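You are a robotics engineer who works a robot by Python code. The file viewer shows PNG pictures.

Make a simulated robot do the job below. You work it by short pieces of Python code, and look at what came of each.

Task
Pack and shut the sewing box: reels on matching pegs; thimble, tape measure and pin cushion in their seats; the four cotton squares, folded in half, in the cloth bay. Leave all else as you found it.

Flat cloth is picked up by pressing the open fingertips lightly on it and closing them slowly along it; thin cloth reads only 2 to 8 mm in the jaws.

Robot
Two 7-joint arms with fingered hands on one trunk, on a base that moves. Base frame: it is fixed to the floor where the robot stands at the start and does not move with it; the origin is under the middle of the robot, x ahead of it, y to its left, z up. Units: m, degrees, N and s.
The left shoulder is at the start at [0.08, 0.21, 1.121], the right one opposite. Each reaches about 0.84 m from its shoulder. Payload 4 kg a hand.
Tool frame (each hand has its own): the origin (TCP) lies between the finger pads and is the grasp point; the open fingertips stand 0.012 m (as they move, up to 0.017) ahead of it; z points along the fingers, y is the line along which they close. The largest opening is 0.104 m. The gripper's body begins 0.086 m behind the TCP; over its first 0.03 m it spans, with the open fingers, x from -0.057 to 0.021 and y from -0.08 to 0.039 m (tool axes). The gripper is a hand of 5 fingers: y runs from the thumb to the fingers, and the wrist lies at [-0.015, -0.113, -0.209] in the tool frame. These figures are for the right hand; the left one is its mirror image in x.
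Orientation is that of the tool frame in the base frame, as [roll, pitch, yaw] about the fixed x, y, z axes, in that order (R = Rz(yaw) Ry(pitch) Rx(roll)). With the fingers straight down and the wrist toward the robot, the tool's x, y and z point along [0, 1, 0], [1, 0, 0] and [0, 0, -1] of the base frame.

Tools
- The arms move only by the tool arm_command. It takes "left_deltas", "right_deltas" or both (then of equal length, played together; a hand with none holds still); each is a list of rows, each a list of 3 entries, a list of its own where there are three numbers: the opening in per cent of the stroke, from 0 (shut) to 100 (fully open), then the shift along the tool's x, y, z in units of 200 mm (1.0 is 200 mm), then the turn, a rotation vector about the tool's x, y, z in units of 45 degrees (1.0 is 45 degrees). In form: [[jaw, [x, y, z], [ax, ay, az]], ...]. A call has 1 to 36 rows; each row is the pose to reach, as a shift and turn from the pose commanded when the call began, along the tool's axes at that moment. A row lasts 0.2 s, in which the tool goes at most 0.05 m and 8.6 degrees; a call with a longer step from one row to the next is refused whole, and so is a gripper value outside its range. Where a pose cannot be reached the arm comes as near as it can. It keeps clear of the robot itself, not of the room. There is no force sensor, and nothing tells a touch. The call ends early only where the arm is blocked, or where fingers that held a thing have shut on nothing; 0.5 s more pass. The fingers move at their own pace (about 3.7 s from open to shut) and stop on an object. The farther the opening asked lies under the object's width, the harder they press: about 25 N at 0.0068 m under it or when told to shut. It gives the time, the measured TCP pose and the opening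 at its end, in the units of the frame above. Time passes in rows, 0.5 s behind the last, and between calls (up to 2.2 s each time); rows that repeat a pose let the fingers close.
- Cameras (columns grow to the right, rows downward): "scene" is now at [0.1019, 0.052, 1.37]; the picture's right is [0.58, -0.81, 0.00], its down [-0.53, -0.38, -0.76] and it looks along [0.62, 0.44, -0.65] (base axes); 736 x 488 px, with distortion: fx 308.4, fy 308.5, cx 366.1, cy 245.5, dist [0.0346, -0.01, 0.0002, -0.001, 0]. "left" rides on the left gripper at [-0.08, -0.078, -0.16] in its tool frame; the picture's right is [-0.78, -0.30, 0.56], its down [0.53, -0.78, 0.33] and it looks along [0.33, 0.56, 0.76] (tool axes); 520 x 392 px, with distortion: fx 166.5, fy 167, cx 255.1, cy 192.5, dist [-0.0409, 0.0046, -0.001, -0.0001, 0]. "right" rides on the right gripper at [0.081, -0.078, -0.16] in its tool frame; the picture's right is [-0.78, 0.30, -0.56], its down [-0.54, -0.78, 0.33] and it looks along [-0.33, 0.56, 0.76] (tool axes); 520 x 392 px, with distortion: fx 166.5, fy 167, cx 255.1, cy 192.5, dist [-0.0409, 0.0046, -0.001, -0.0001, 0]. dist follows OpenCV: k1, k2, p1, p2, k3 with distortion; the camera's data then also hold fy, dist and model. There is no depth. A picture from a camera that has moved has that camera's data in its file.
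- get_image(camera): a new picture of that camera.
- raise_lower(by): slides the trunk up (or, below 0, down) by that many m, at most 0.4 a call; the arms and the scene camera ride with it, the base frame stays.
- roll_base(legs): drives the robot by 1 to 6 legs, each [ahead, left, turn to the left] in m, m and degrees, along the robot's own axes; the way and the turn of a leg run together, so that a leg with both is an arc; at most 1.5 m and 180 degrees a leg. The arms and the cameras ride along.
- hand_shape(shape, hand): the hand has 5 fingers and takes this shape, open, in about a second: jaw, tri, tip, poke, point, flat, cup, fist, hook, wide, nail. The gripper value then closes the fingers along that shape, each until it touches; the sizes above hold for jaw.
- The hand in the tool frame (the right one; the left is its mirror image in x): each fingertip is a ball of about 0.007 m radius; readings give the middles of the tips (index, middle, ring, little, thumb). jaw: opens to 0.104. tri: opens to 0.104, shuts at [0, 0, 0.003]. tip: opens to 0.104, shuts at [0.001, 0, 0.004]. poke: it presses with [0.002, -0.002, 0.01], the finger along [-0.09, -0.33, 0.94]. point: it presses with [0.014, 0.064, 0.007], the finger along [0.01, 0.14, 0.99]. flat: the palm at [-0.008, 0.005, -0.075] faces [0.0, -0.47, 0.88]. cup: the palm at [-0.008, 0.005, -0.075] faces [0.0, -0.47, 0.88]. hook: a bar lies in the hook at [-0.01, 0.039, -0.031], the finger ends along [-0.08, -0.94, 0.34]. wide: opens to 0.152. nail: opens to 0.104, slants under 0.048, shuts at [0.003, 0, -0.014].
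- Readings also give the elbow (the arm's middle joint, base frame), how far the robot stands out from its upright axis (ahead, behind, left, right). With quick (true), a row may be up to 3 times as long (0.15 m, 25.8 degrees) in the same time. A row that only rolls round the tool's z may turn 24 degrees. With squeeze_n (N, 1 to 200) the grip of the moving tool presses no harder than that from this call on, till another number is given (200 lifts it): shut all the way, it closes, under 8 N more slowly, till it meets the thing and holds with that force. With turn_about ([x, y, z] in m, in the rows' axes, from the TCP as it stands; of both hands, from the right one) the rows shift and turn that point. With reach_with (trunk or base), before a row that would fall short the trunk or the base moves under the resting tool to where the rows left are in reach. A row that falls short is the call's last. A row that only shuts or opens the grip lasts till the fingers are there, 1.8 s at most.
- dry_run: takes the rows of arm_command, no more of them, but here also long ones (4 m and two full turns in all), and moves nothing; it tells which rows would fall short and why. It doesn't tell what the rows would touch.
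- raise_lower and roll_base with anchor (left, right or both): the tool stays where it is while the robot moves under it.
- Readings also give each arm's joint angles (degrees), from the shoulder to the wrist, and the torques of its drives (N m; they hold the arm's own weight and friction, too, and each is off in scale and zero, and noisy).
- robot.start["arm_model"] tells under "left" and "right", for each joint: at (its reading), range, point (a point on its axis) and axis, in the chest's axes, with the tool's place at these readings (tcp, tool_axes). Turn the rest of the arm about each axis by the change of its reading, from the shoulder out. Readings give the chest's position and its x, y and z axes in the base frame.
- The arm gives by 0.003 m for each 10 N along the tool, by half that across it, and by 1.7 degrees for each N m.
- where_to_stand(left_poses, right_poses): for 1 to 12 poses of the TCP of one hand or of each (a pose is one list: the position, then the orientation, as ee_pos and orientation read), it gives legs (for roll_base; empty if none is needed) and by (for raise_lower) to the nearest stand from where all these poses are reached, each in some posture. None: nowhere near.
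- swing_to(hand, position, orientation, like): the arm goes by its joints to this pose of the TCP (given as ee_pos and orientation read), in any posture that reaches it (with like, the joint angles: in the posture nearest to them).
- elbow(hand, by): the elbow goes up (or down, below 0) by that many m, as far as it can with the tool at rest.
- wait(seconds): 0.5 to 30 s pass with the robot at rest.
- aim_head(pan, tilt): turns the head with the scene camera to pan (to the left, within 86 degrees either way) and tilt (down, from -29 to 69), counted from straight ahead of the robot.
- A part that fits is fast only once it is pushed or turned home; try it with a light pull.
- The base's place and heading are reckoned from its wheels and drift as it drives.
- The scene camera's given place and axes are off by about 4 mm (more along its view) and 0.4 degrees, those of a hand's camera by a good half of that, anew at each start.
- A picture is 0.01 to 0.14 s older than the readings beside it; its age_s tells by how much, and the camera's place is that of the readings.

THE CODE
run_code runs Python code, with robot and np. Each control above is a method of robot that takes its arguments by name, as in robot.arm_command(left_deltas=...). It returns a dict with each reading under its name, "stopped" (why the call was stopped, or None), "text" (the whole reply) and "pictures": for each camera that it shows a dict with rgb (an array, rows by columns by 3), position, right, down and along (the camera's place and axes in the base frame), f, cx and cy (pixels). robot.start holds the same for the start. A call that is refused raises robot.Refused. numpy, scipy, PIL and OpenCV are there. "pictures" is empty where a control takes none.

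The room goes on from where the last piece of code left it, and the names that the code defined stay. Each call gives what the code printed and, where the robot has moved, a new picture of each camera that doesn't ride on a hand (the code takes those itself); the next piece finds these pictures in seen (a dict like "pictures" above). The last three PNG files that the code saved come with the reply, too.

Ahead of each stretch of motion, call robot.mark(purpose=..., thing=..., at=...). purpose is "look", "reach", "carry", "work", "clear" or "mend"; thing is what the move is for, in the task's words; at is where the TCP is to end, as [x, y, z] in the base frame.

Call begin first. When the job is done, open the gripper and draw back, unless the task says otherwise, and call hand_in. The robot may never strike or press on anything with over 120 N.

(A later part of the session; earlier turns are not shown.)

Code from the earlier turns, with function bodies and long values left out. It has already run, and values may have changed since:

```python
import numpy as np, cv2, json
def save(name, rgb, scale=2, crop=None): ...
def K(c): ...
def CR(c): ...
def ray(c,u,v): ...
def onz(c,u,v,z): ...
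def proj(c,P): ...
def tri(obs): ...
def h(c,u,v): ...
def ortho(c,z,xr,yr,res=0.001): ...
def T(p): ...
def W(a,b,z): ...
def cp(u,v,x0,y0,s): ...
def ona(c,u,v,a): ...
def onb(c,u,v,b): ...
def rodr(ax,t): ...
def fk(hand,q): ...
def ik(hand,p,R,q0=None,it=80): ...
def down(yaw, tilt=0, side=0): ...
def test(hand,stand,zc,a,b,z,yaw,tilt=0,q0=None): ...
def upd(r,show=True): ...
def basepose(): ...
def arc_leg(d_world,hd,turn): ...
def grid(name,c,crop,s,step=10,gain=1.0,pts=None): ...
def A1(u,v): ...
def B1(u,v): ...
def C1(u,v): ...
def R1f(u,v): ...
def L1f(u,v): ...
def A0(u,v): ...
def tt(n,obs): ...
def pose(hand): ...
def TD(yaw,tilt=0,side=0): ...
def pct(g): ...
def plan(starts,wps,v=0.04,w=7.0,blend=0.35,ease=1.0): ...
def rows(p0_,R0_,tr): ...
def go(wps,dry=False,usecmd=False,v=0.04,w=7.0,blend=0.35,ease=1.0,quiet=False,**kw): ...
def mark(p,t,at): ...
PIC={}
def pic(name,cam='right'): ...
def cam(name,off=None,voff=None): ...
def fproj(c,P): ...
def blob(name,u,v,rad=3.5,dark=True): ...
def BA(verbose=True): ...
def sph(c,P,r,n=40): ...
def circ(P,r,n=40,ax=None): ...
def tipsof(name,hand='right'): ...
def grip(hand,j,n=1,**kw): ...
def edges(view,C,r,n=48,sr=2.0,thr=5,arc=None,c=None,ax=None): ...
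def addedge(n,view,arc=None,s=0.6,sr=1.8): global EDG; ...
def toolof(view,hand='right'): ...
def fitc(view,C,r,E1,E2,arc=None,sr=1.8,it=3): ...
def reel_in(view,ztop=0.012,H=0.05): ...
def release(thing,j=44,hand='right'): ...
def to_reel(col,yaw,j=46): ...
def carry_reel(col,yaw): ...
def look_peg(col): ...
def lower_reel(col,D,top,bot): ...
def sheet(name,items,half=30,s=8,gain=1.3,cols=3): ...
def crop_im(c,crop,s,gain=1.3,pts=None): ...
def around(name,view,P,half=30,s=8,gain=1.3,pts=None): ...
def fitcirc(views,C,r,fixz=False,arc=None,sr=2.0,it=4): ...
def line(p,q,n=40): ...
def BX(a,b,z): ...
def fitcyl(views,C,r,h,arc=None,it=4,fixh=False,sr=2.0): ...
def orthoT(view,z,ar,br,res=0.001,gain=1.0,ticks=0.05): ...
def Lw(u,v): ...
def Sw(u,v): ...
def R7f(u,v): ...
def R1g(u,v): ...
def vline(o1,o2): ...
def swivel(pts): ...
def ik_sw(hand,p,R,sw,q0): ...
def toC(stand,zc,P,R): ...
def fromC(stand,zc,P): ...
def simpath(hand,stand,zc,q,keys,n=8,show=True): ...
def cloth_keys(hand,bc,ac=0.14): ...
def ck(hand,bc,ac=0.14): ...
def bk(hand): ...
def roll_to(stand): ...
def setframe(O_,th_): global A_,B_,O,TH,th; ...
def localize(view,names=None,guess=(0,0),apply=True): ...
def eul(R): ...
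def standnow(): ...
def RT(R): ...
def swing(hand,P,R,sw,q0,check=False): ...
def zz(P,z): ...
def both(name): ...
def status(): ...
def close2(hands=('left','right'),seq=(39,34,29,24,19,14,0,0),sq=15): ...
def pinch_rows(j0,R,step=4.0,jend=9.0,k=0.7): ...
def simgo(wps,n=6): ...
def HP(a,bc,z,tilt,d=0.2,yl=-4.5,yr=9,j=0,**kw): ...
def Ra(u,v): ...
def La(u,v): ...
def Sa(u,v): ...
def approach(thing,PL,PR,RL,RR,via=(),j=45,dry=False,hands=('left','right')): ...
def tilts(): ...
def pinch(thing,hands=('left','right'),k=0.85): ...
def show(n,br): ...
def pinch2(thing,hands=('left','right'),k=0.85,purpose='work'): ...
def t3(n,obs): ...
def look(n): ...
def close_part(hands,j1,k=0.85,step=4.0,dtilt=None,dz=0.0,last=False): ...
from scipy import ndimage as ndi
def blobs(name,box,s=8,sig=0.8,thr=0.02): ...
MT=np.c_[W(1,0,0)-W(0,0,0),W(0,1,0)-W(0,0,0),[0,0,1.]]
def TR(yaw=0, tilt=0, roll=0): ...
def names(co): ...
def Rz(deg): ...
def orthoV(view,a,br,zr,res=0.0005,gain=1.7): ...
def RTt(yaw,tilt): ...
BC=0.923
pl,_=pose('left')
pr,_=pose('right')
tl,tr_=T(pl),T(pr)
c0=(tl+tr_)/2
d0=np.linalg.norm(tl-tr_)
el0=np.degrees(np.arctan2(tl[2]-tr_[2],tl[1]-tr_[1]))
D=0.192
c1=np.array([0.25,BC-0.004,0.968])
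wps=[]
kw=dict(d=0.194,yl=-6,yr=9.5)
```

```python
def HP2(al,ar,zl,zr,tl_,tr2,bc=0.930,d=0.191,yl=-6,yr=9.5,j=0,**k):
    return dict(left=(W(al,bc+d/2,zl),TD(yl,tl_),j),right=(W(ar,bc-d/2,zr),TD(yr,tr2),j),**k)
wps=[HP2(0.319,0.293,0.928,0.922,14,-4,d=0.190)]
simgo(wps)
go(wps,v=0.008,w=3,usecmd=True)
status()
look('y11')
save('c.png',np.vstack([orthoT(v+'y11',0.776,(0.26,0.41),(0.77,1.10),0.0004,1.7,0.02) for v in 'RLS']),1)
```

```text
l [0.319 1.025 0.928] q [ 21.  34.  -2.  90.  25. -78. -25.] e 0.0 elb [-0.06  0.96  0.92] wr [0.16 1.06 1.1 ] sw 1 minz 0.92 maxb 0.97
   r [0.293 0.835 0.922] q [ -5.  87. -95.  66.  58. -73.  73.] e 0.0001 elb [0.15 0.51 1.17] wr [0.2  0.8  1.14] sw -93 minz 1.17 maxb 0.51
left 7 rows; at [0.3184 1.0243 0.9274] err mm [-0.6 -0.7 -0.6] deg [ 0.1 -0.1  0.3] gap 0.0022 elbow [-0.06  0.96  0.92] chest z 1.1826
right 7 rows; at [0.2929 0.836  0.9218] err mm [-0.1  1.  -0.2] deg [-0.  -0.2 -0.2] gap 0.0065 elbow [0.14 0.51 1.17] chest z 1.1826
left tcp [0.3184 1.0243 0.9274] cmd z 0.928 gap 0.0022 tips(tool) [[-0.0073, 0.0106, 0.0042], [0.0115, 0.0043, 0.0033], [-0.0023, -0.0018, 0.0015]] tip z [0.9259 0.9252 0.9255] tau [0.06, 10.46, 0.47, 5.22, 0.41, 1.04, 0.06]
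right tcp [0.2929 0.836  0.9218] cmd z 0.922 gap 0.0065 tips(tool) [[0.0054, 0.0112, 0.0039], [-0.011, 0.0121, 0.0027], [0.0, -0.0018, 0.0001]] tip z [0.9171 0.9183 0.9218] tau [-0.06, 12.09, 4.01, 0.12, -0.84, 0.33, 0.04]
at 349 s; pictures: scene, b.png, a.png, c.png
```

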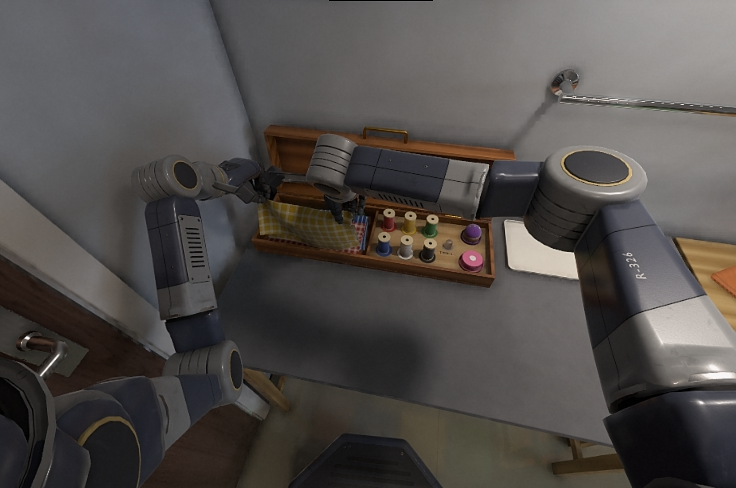

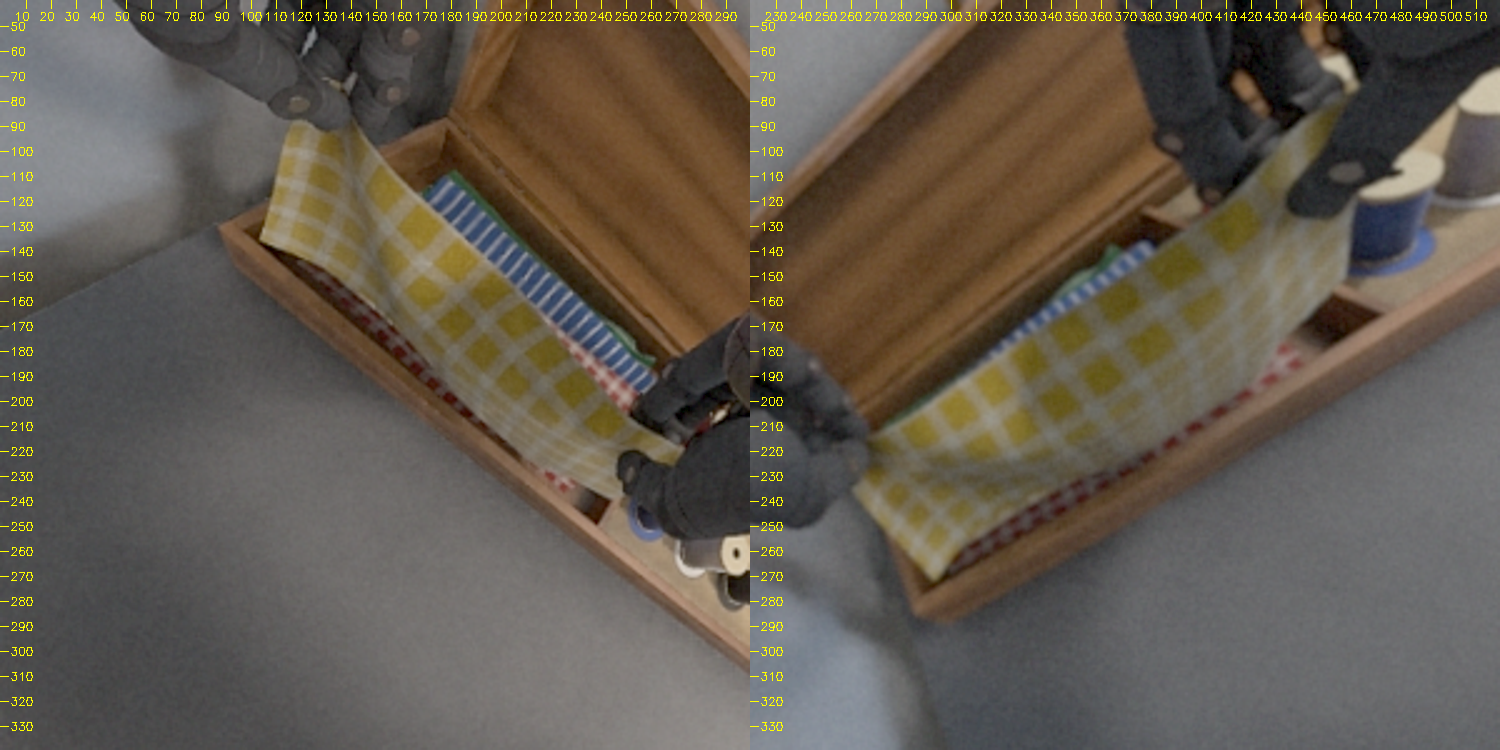

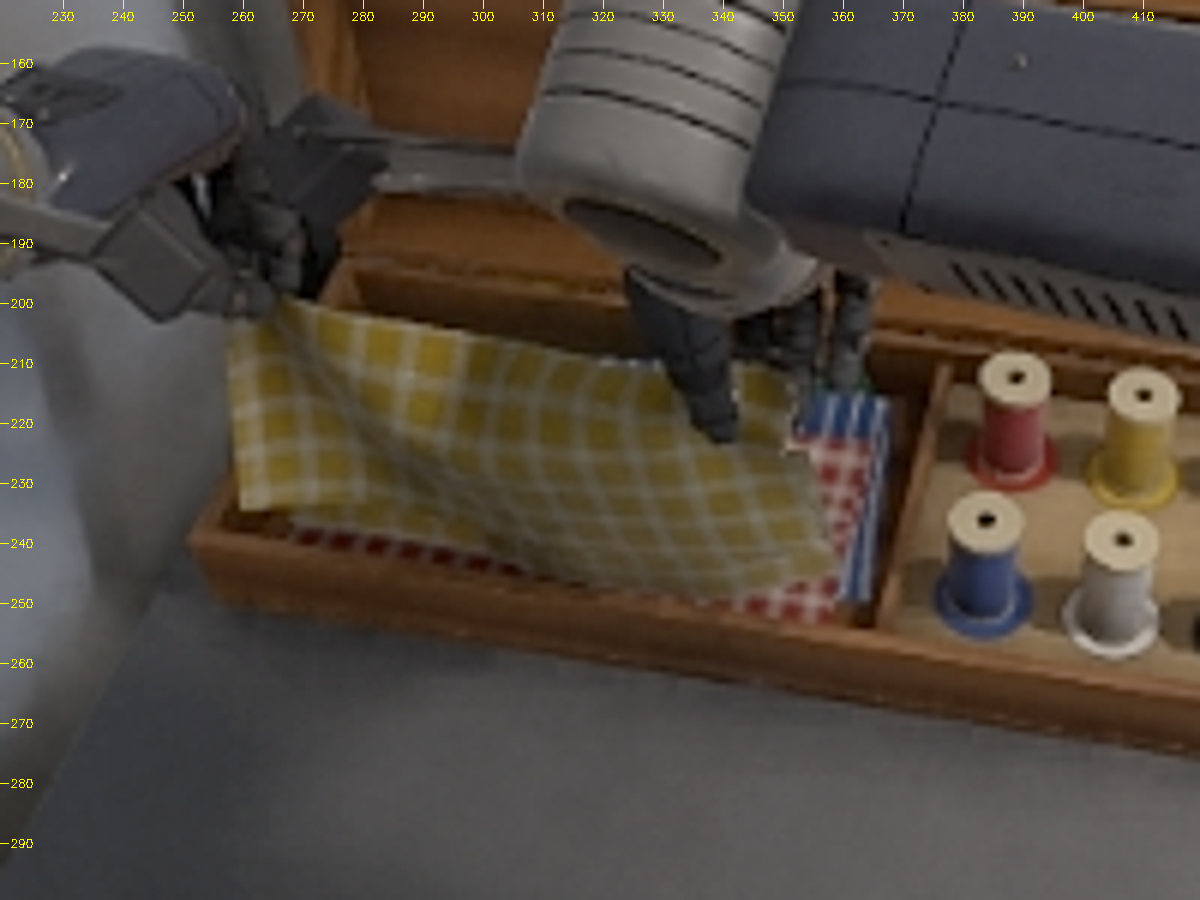

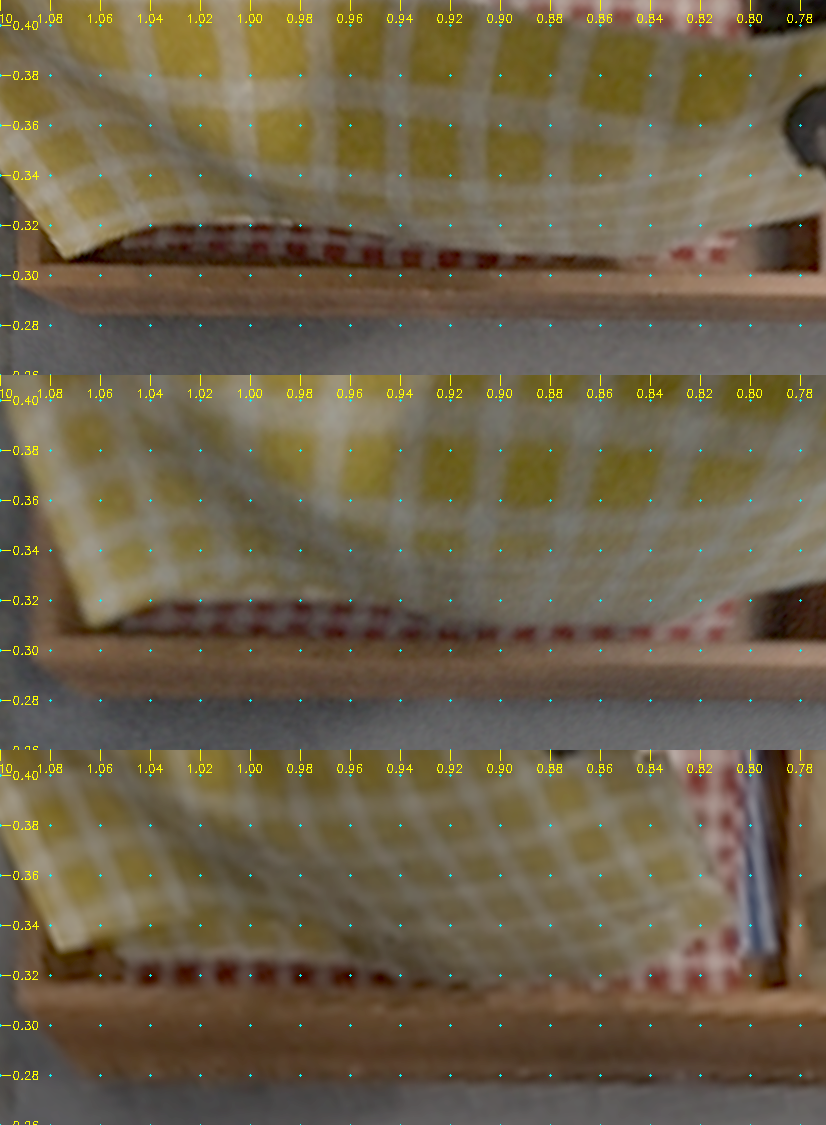

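```python
wps=[HP2(0.325,0.301,0.903,0.892,14,-2,d=0.190),HP2(0.334,0.316,0.880,0.868,13,0,d=0.191),HP2(0.358,0.343,0.860,0.850,12,3,bc=0.928,d=0.192),
     HP2(0.392,0.380,0.834,0.828,11,6,bc=0.927,d=0.193),HP2(0.415,0.405,0.810,0.808,10,8,bc=0.926,d=0.194)]
go(wps,v=0.013,usecmd=True)
status()
look('y12')
save('c.png',np.vstack([orthoT(v+'y12',0.778,(0.28,0.47),(0.77,1.10),0.0005,1.7,0.02) for v in 'RL']),1)
```

```text
left 14 rows; at [0.4144 1.0215 0.8105] err mm [-0.6 -1.5  0.5] deg [-0.2 -0.3  0. ] gap 0.0022 elbow [-0.02  0.96  0.95] chest z 1.182
right 14 rows; at [0.4052 0.8298 0.8084] err mm [0.2 0.8 0.4] deg [-0.  -0.3 -0.3] gap 0.0061 elbow [0.13 0.54 1.1 ] chest z 1.182
left tcp [0.4144 1.0215 0.8105] cmd z 0.81 gap 0.0022 tips(tool) [[-0.0073, 0.0106, 0.0042], [0.0115, 0.0043, 0.0033], [-0.0023, -0.0018, 0.0015]] tip z [0.8083 0.808  0.8087] tau [0.04, 13.11, 0.59, 6.5, 0.36, 0.96, 0.04]
right tcp [0.4052 0.8298 0.8084] cmd z 0.808 gap 0.0061 tips(tool) [[0.0054, 0.0112, 0.0039], [-0.011, 0.0121, 0.0027], [0.0, -0.0018, 0.0001]] tip z [0.8061 0.8075 0.8081] tau [0.17, 13.05, 2.37, 0.37, -0.88, 0.27, 0.06]
at 352 s; pictures: scene, b.png, a.png, c.png
```

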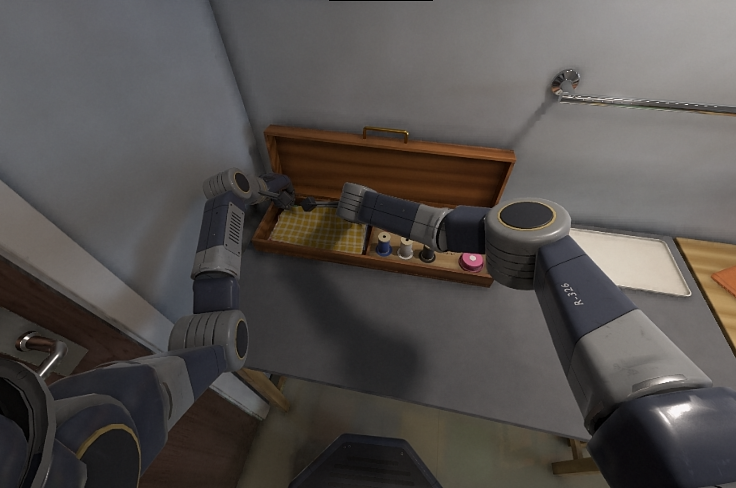

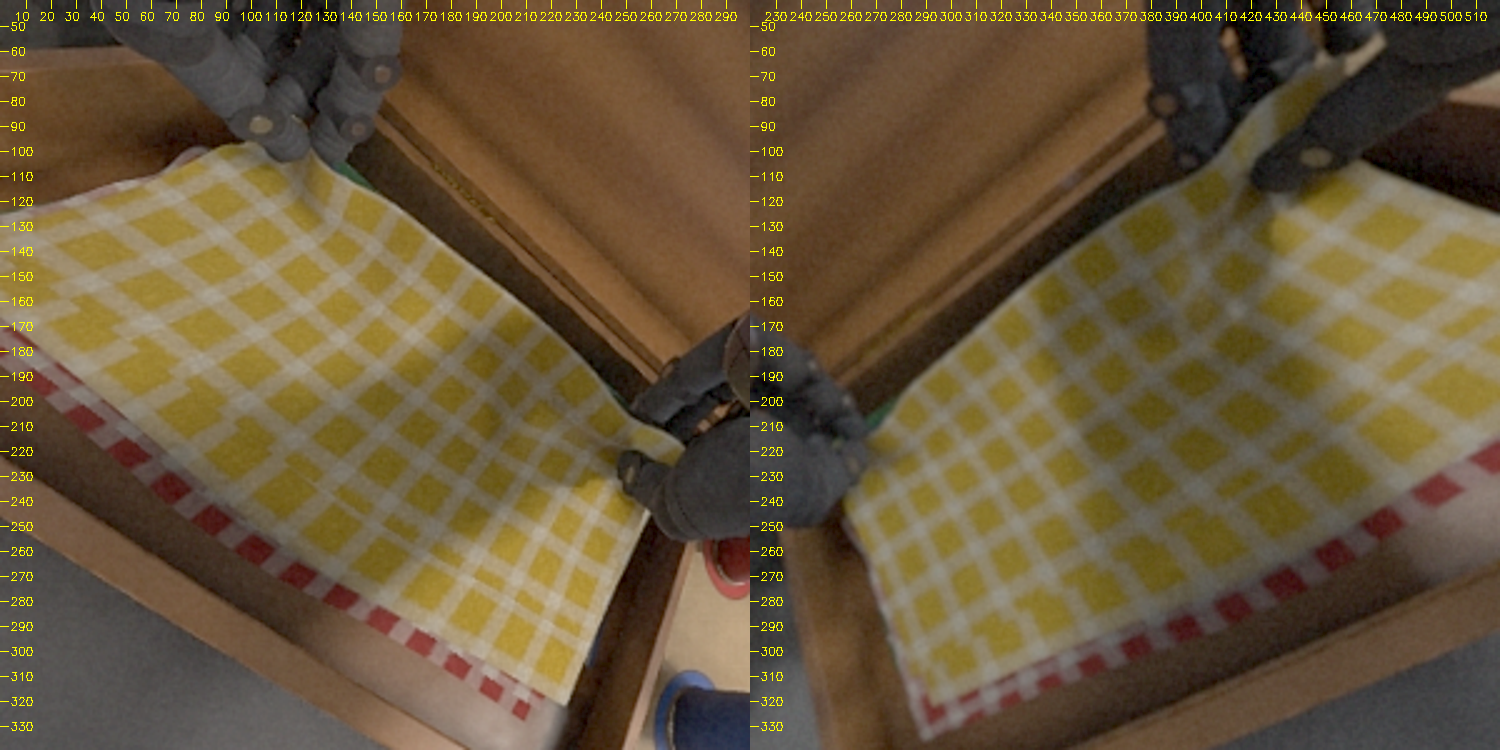

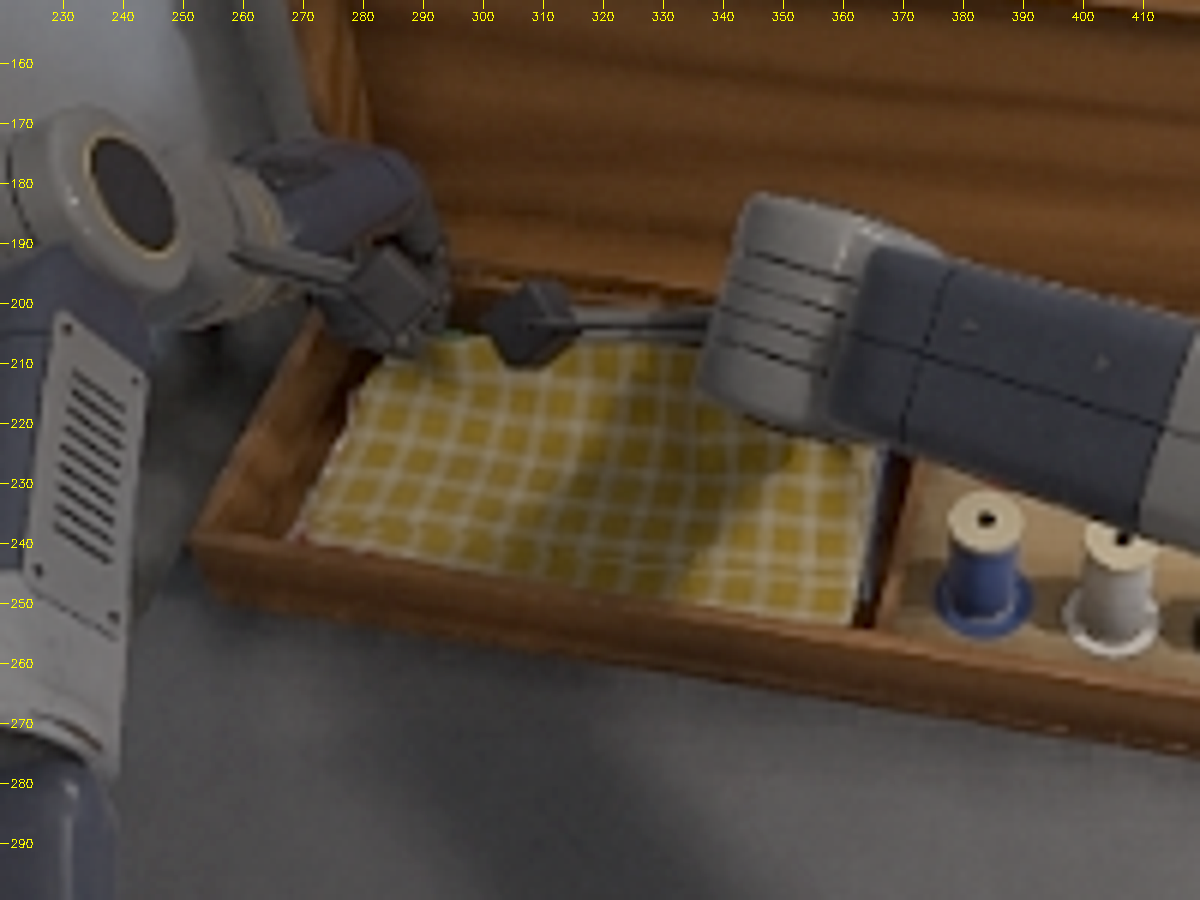

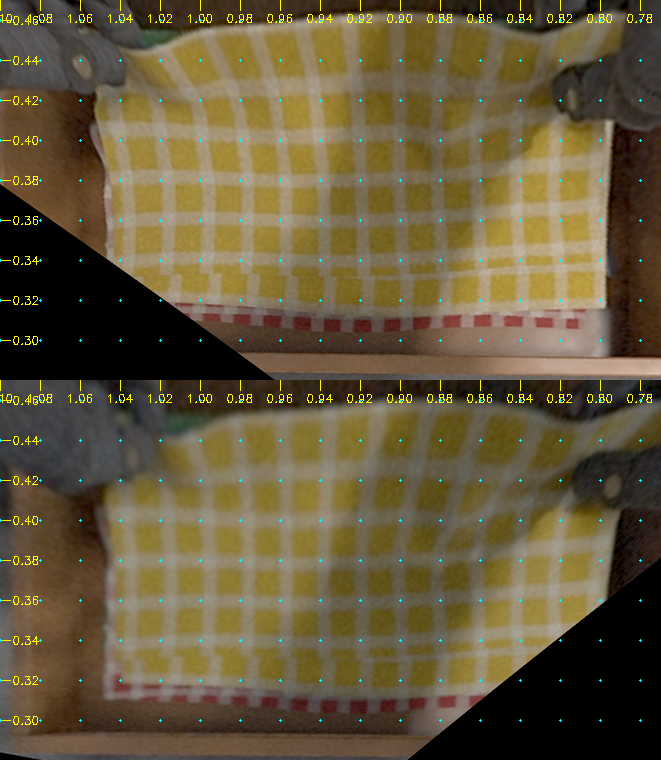

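```python
mark('clear','yellow cotton square',W(0.35,0.926,0.88))
go([HP2(0.417,0.412,0.811,0.809,10,8,bc=0.926,d=0.194,j=20,n=4),HP2(0.419,0.422,0.822,0.820,10,8,bc=0.926,d=0.194,j=22,v=0.008),
    HP2(0.412,0.415,0.848,0.848,11,9,bc=0.926,d=0.194,j=22,v=0.012),HP2(0.35,0.35,0.885,0.885,13,10,bc=0.922,d=0.197,j=22,v=0.03)],usecmd=True)
look('y13')
save('c.png',np.vstack([orthoT(v+'y13',0.78,(0.28,0.47),(0.77,1.10),0.0005,1.7,0.02) for v in 'RL']),1)
```

```text
left 12 rows; at [0.3495 1.0202 0.8845] err mm [-0.5 -0.3 -0.5] deg [ 0.2  0.  -0.1] gap 0.0212 elbow [-0.05  0.96  0.92] chest z 1.1812
right 12 rows; at [0.3504 0.8243 0.885 ] err mm [0.4 0.8 0. ] deg [-0.  -0.2 -0.1] gap 0.0227 elbow [0.14 0.5  1.15] chest z 1.1812
at 355 s; pictures: scene, b.png, a.png, c.png
```

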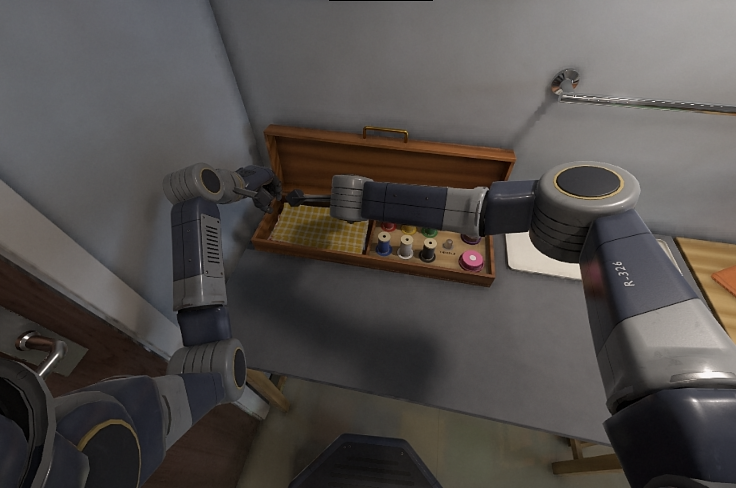

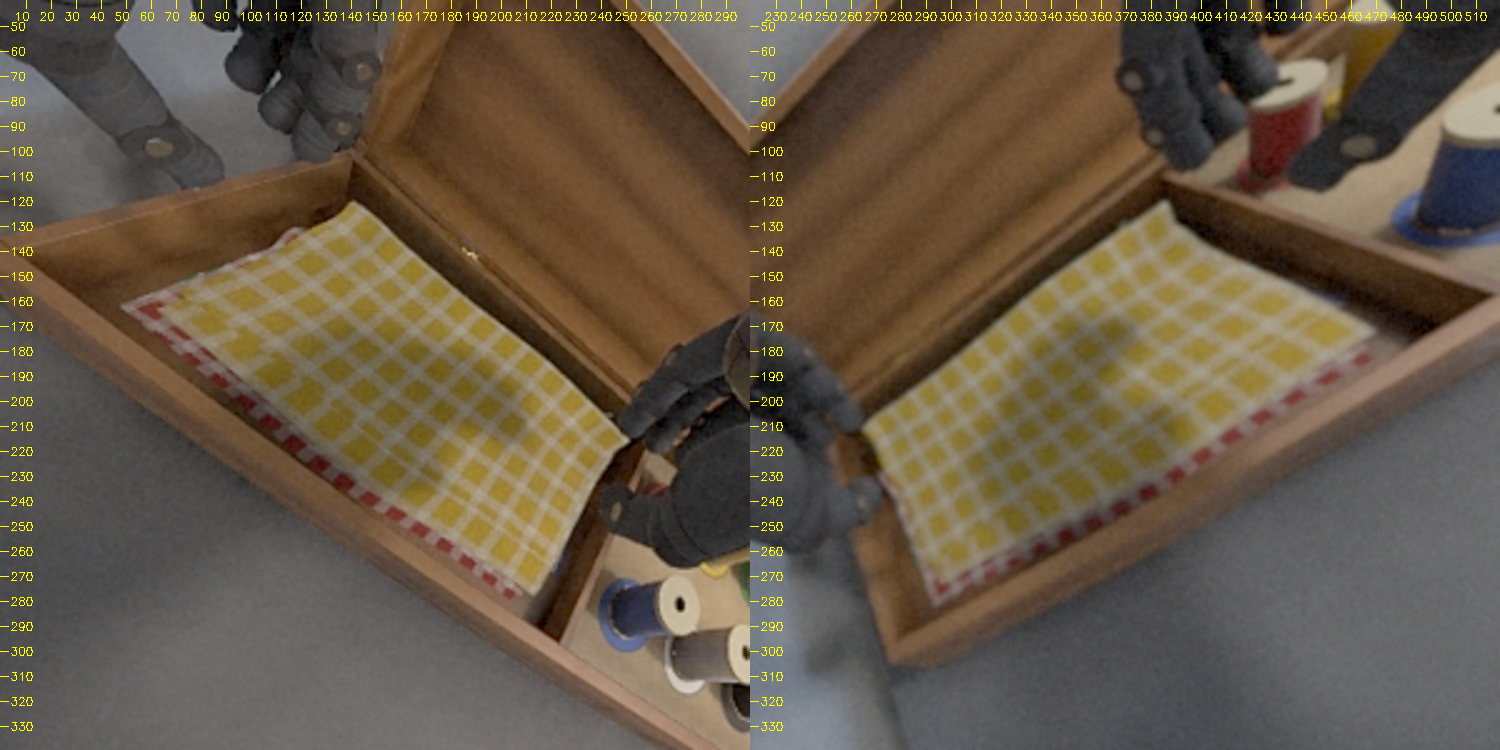

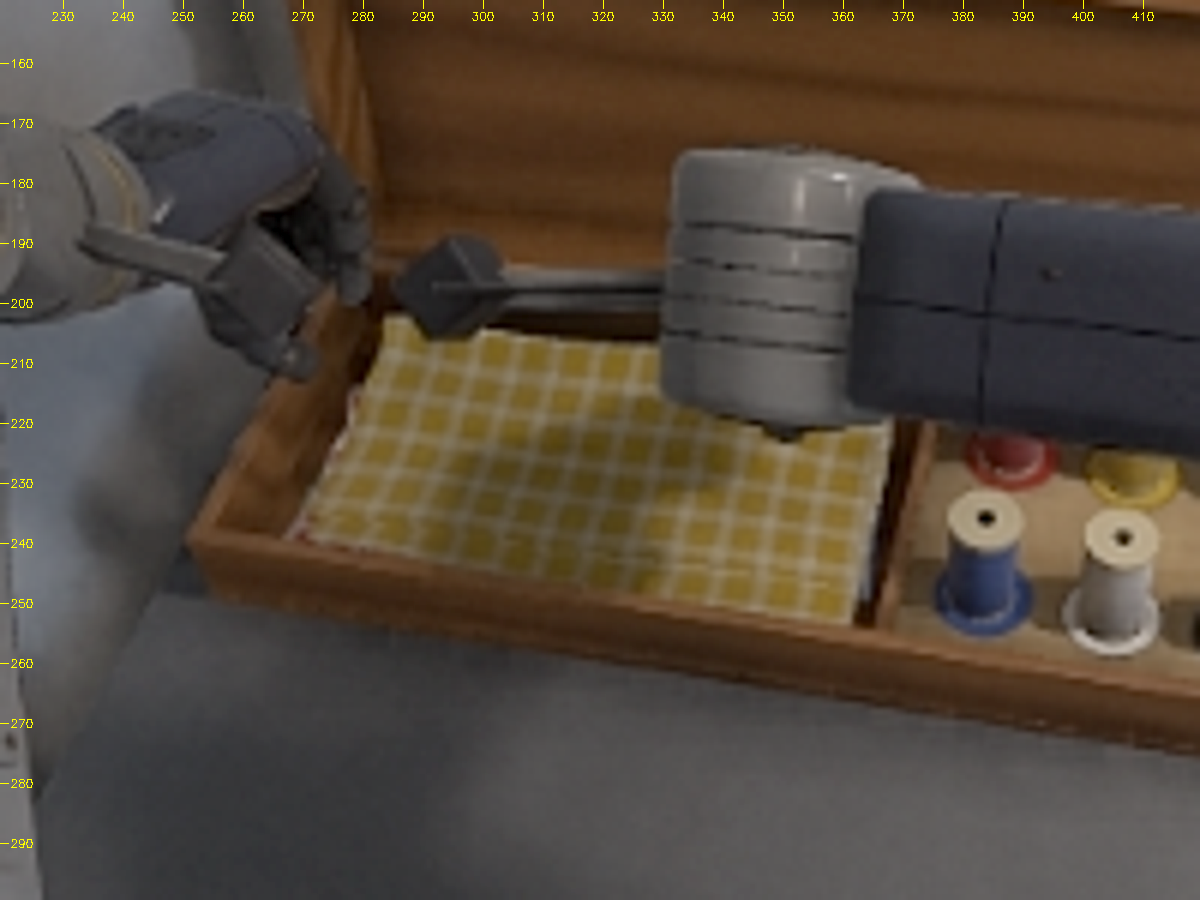

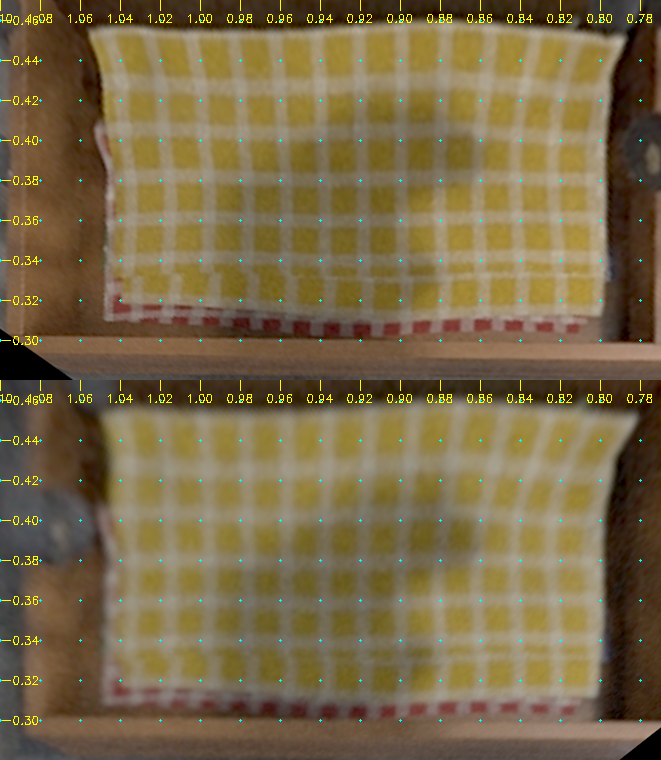

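```python
t3('fold left',[('Ry13',141.5,120.5),('Ly13',264.5,212),('Sy13',283.5,202.5)])
t3('fold right',[('Ry13',251,215),('Ly13',388,120)])
def win(n,p,w=45,h=35,s=6,g=1.4):
    u,v=fproj(cam(n),p[None])[0];u,v=int(u),int(v);H_,W_=np.asarray(PIC[n]['rgb']).shape[:2]
    x0=min(max(u-w,0),W_-2*w);y0=min(max(v-h,0),H_-2*h)
    return crop_im(PIC[n],(x0,y0,x0+2*w,y0+2*h),s,g)
hb=W(0.513,0.771,1.0)
save('a.png',np.vstack([np.hstack([win('Rr9',hb,s=8),win('Rb8',hb,s=8)]),np.hstack([win('Ry4',hb,s=8),win('Sy13',hb,s=8)])]),1)
for n in PIC:
    if n[0]=='R' and n[1] in 'ry':
        c_=cam(n);Q=(hb-c_['position'])@CR(c_);uv=fproj(c_,hb[None])[0]
        if Q[2]>0 and 20<uv[0]<500 and 15<uv[1]<380: print(n,T(c_['position']).round(3),uv.round(0),Q[2].round(3))
```

```text
fold left [0.4407 1.0448 0.7932] [0.0016, 0.0017, 0.0003]
fold right [0.4225 0.8018 0.8111] [0.0018, 0.0018]
Rr1 [0.054 0.932 0.932] [445.  47.] 0.267
Rr2 [0.059 0.933 0.931] [446.  48.] 0.265
Rr3 [0.065 0.933 0.931] [448.  48.] 0.26
Rr4 [0.06  0.892 0.953] [427.  51.] 0.271
Rr5 [0.06  0.891 0.953] [426.  50.] 0.271
Rr6 [0.059 0.891 0.954] [425.  51.] 0.272
Rr7 [0.06  0.891 0.953] [426.  50.] 0.271
Rr8 [0.113 0.888 1.084] [322. 138.] 0.377
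Rr9 [0.142 0.692 1.046] [289.  42.] 0.277
Rr10 [0.142 0.692 1.046] [289.  42.] 0.277
Rr15 [0.118 0.889 1.1  ] [318. 151.] 0.386
Rr16 [0.214 0.885 1.049] [345. 142.] 0.274
Rr17 [0.195 0.886 1.026] [363. 124.] 0.267
Rr18 [0.277 0.889 0.965] [459.  97.] 0.152
Rr19 [0.245 0.885 1.022] [367. 135.] 0.231
Ry3 [0.087 0.733 1.095] [278.  88.] 0.368
Ry4 [0.087 0.733 1.095] [278.  88.] 0.368
Ry10 [0.176 0.89  1.108] [320. 153.] 0.339
Ry11 [0.213 0.905 1.087] [368. 135.] 0.269
Ry12 [0.293 0.894 0.956] [451. 115.] 0.153
Ry13 [0.233 0.887 1.03 ] [358. 139.] 0.249
at 355 s; pictures: a.png
```

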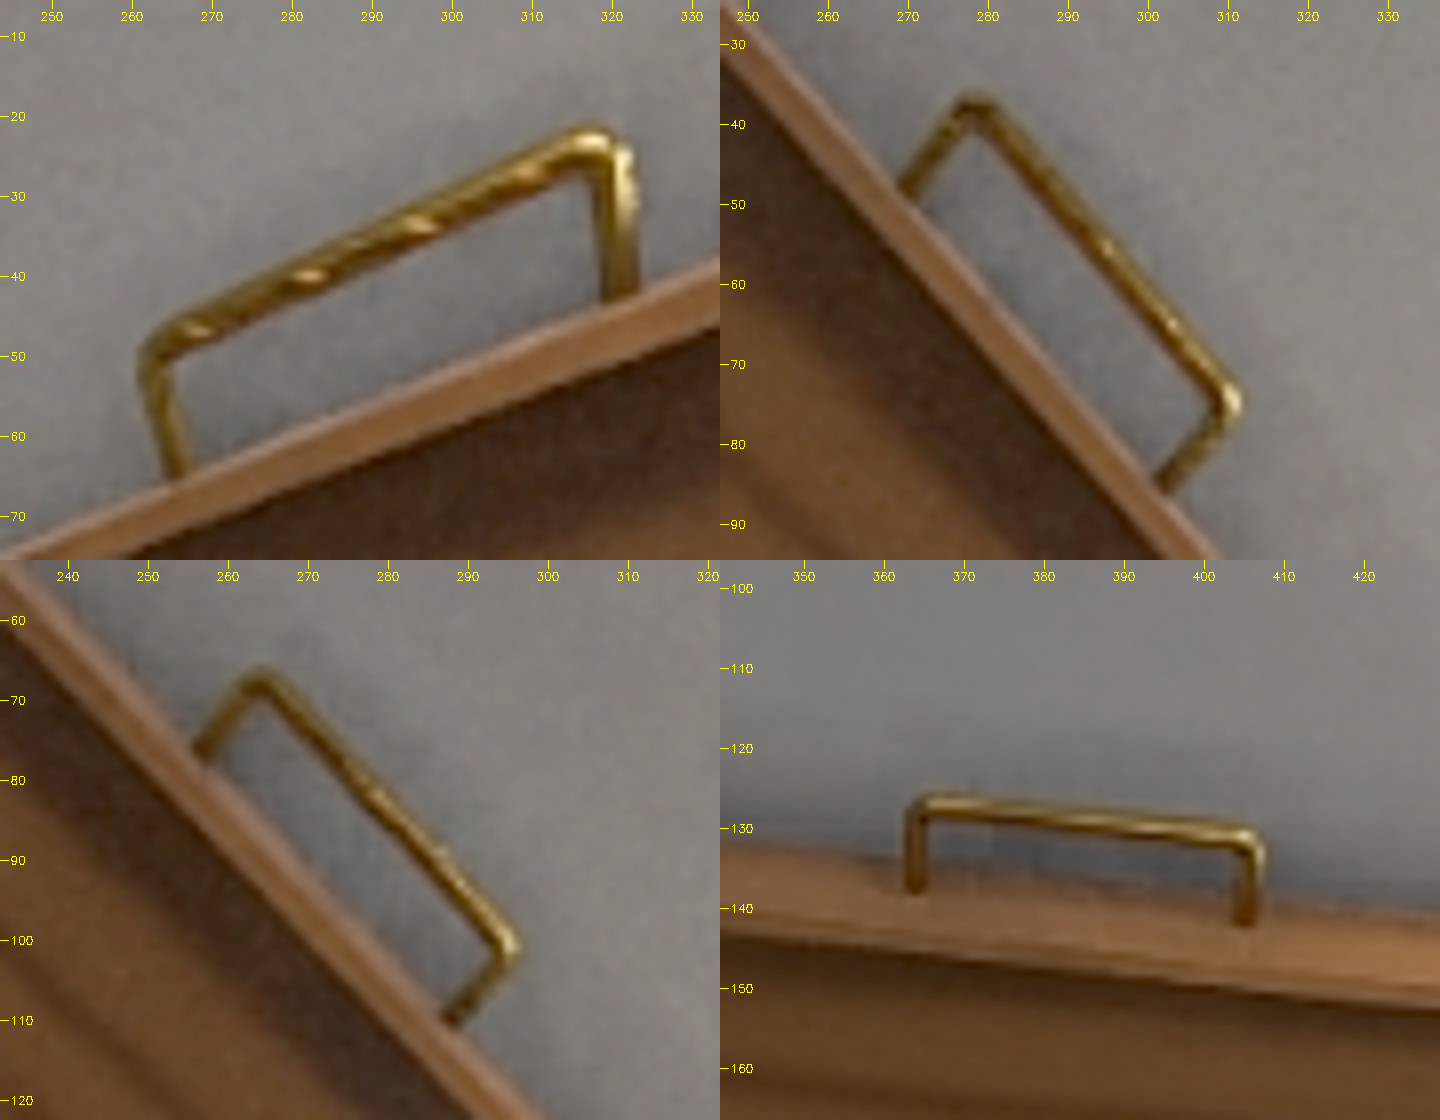

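```python
save('a.png',np.vstack([np.hstack([win('Ry13',hb,s=8),win('Ry10',hb,s=8)]),np.hstack([win('Ry12',hb,60,47,6),win('Rr16',hb,s=8)])]),1)
def stretch(n,box,s):
    im=np.asarray(PIC[n]['rgb']).astype(np.float32).mean(2)[box[1]:box[3],box[0]:box[2]];im=cv2.GaussianBlur(im,(0,0),1.0)
    lo,hi=np.percentile(im,[25,99]);o=np.clip((im-lo)/(hi-lo),0,1)*255;o=cv2.resize(o,None,fx=s,fy=s,interpolation=cv2.INTER_CUBIC).clip(0,255).astype(np.uint8);o=np.ascontiguousarray(np.dstack([o]*3))
    for aw,col in((0.53,(255,0,0)),(0.55,(0,255,0)),(0.57,(0,128,255))):
        for z in np.arange(0.9,1.4,0.05):
            u,v=fproj(cam(n),W(aw,1.14,z)[None])[0];cv2.circle(o,(int((u-box[0]+.5)*s),int((v-box[1]+.5)*s)),2,col,-1)
    return o
save('b.png',np.hstack([stretch('Rr9',(80,0,230,150),4),stretch('Sy13',(170,0,320,150),4),stretch('Ry8',(230,0,380,150),4)]),1)
```

```text
Traceback (most recent call last):
  File "code153", line 1, in <module>
    save('a.png',np.vstack([np.hstack([win('Ry13',hb,s=8),win('Ry10',hb,s=8)]),np.hstack([win('Ry12',hb,60,47,6),win('Rr16',hb,s=8)])]),1)
                                                                               ~~~~~~~~~^^^^^^^^^^^^^^^^^^^^^^^^^^^^^^^^^^^^^^^^^^^^^
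ValueError: all the input array dimensions except for the concatenation axis must match exactly, but along dimension 0, the array at index 0 has size 564 and the array at index 1 has size 560
at 355 s; pictures: none, as the robot has not moved
```

```python
save('a.png',np.vstack([np.hstack([win('Ry13',hb,s=8),win('Ry10',hb,s=8)]),np.hstack([win('Ry12',hb,45,35,8),win('Rr16',hb,s=8)])]),1)
def stretch(n,box,s):
    im=np.asarray(PIC[n]['rgb']).astype(np.float32).mean(2)[box[1]:box[3],box[0]:box[2]];im=cv2.GaussianBlur(im,(0,0),1.0)
    lo,hi=np.percentile(im,[25,99]);o=np.clip((im-lo)/(hi-lo),0,1)*255;o=cv2.resize(o,None,fx=s,fy=s,interpolation=cv2.INTER_CUBIC).clip(0,255).astype(np.uint8);o=np.ascontiguousarray(np.dstack([o]*3))
    for aw,col in((0.53,(255,0,0)),(0.55,(0,255,0)),(0.57,(0,128,255))):
        for z in np.arange(0.9,1.4,0.05):
            u,v=fproj(cam(n),W(aw,1.14,z)[None])[0];cv2.circle(o,(int((u-box[0]+.5)*s),int((v-box[1]+.5)*s)),2,col,-1)
    return o
save('b.png',np.hstack([stretch('Rr9',(80,0,230,150),3),stretch('Sy13',(170,0,320,150),3),stretch('Ry8',(230,0,380,150),3)]),1)
```

```text
at 355 s; pictures: a.png, b.png
```

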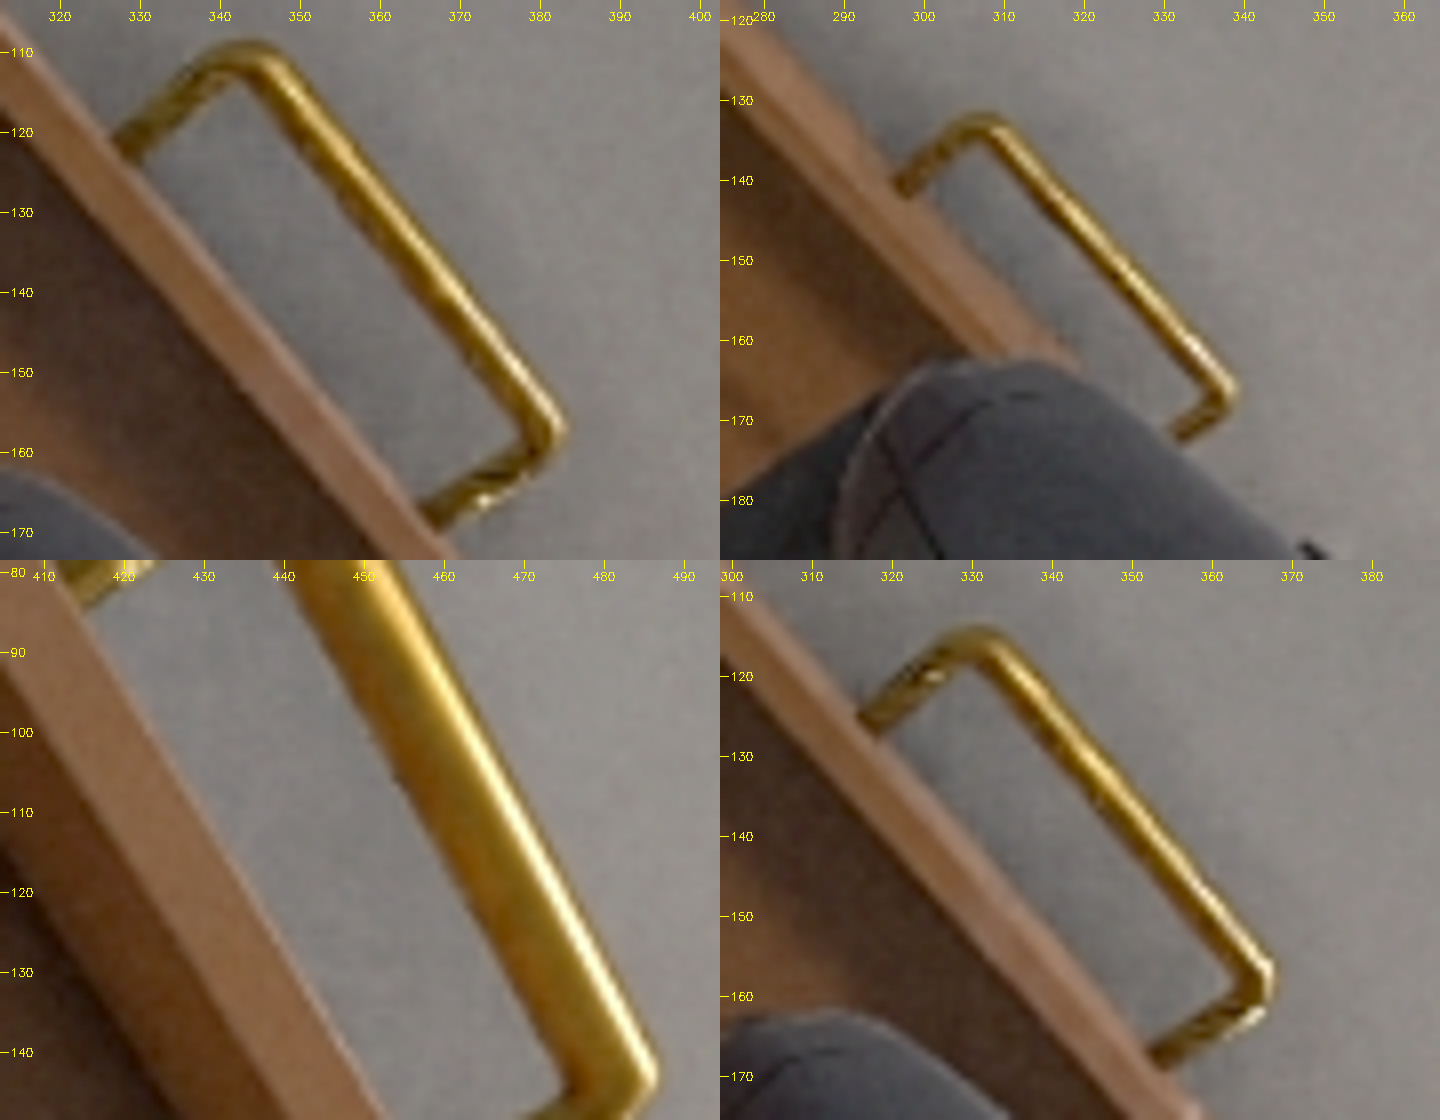

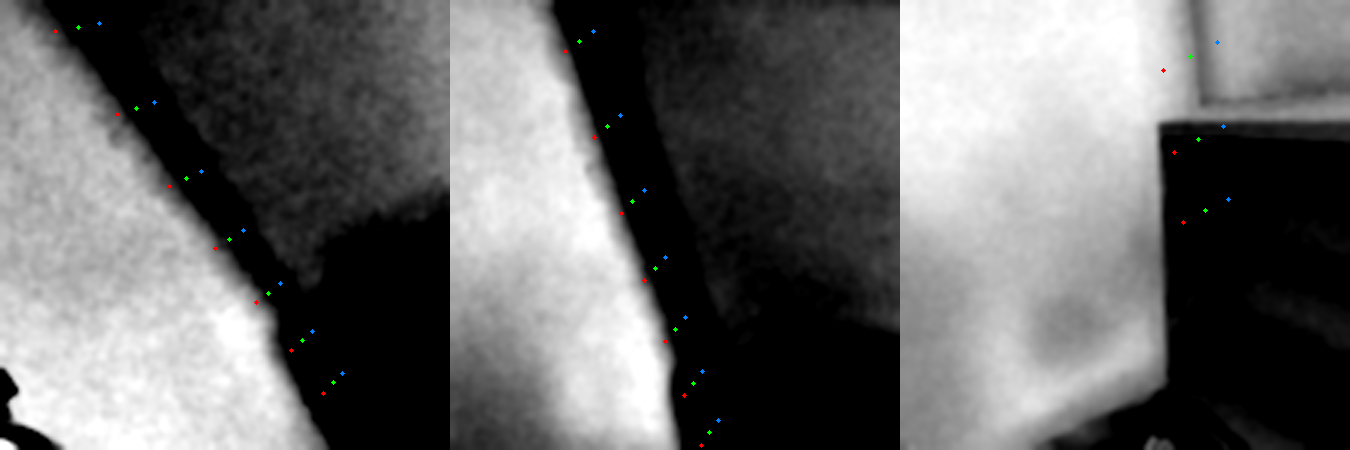

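```python
A_=t3('bar left',[('Ry13',343.7,109.3),('Ry10',307.5,131.7),('Rr16',331,114),('Rr9',261.8,50),('Rb8',278.3,36.3),('Ry4',264,66.5)])
B_=t3('bar right',[('Ry13',382,158.3),('Ry10',338.5,166.7),('Rr16',366.5,159.7),('Rr9',320,22.5),('Rb8',311,75),('Ry4',295.8,101)])
t3('bar left +S',[('Ry13',343.7,109.3),('Rr9',261.8,50),('Sy13',364.2,126.8)]);t3('bar right +S',[('Ry13',382,158.3),('Rr9',320,22.5),('Sy13',406.5,131)])
t3('foot left',[('Ry10',297.5,141),('Sy13',364,137.5)])
def dark(n,aw,bw,zs):
    im=cv2.GaussianBlur(np.asarray(PIC[n]['rgb']).astype(np.float32).mean(2),(0,0),0.8)
    uv=fproj(cam(n),np.array([W(aw,bw,z) for z in zs]));ok=(uv[:,1]>1)
    return ndi.map_coordinates(im,[uv[ok,1],uv[ok,0]],order=1).mean()
for n,zs in(('Rr9',np.arange(1.03,1.18,0.004)),('Sy13',np.arange(1.03,1.2,0.004)),('Ry8',np.arange(0.985,1.02,0.002)),('Rr16',np.arange(1.03,1.1,0.003))):
    aa=np.arange(0.50,0.60,0.002);out=[]
    for bw in (1.13,1.14,1.15):
        v=[dark(n,a_,bw,zs) for a_ in aa];out.append(round(aa[int(np.argmin(v))],3))
    print(n,out)
```

```text
bar left [0.5144 0.822  1.0089] [0.0007, 0.0007, 0.0009, 0.0028, 0.0007, 0.0007]
bar right [2.0716 0.7216 1.0083] [0.0006, 0.0011, 0.0016, 0.0026, 0.0014, 0.0017]
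bar left +S [2.1518 2.069  1.0079] [0.0015, 0.0018, 0.001]
bar right +S [2.0706 1.9979 1.0076] [0.0012, 0.0019, 0.0015]
foot left [2.1227 2.0398 0.9852] [0.0005, 0.0005]
Rr9 [np.float64(0.5), np.float64(0.5), np.float64(0.5)]
Sy13 [np.float64(0.5), np.float64(0.5), np.float64(0.5)]
Ry8 [np.float64(0.5), np.float64(0.5), np.float64(0.5)]
Rr16 [np.float64(0.5), np.float64(0.5), np.float64(0.5)]
at 355 s; pictures: none, as the robot has not moved
```

```python
barL,barR=A_.copy(),B_.copy()
A_=MT[:,0].copy();B_=MT[:,1].copy()
print(T(pose('left')[0]),T(pose('right')[0]),'expected [0.3495 1.0202 0.8845] [0.3504 0.8243 0.885]')
print(T(barL),T(barR))
for n,zs in(('Rr9',np.arange(1.03,1.18,0.004)),('Sy13',np.arange(1.03,1.2,0.004)),('Ry8',np.arange(0.985,1.02,0.002)),('Rr16',np.arange(1.03,1.1,0.003))):
    aa=np.arange(0.50,0.60,0.002);out=[]
    for bw in (1.13,1.14,1.15):
        v=[dark(n,a_,bw,zs) for a_ in aa];out.append(float(round(aa[int(np.argmin(v))],3)))
    print(n,out)
t3('foot left',[('Ry10',297.5,141),('Sy13',364,137.5)])
```

```text
[0.3495 1.0202 0.8845] [0.3504 0.8243 0.885 ] expected [0.3495 1.0202 0.8845] [0.3504 0.8243 0.885]
[0.5144 0.822  1.0089] [0.5151 0.7216 1.0083]
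Rr9 [0.55, 0.558, 0.568]
Sy13 [0.542, 0.558, 0.574]
Ry8 [0.552, 0.558, 0.562]
code155:8: RuntimeWarning: Mean of empty slice.
  return ndi.map_coordinates(im,[uv[ok,1],uv[ok,0]],order=1).mean()
numpy/_core/_methods.py:144: RuntimeWarning: invalid value encountered in divide
  ret = ret.dtype.type(ret / rcount)
Rr16 [0.5, 0.5, 0.5]
foot left [0.5068 0.8224 0.9852] [0.0005, 0.0005]
at 355 s; pictures: none, as the robot has not moved
```

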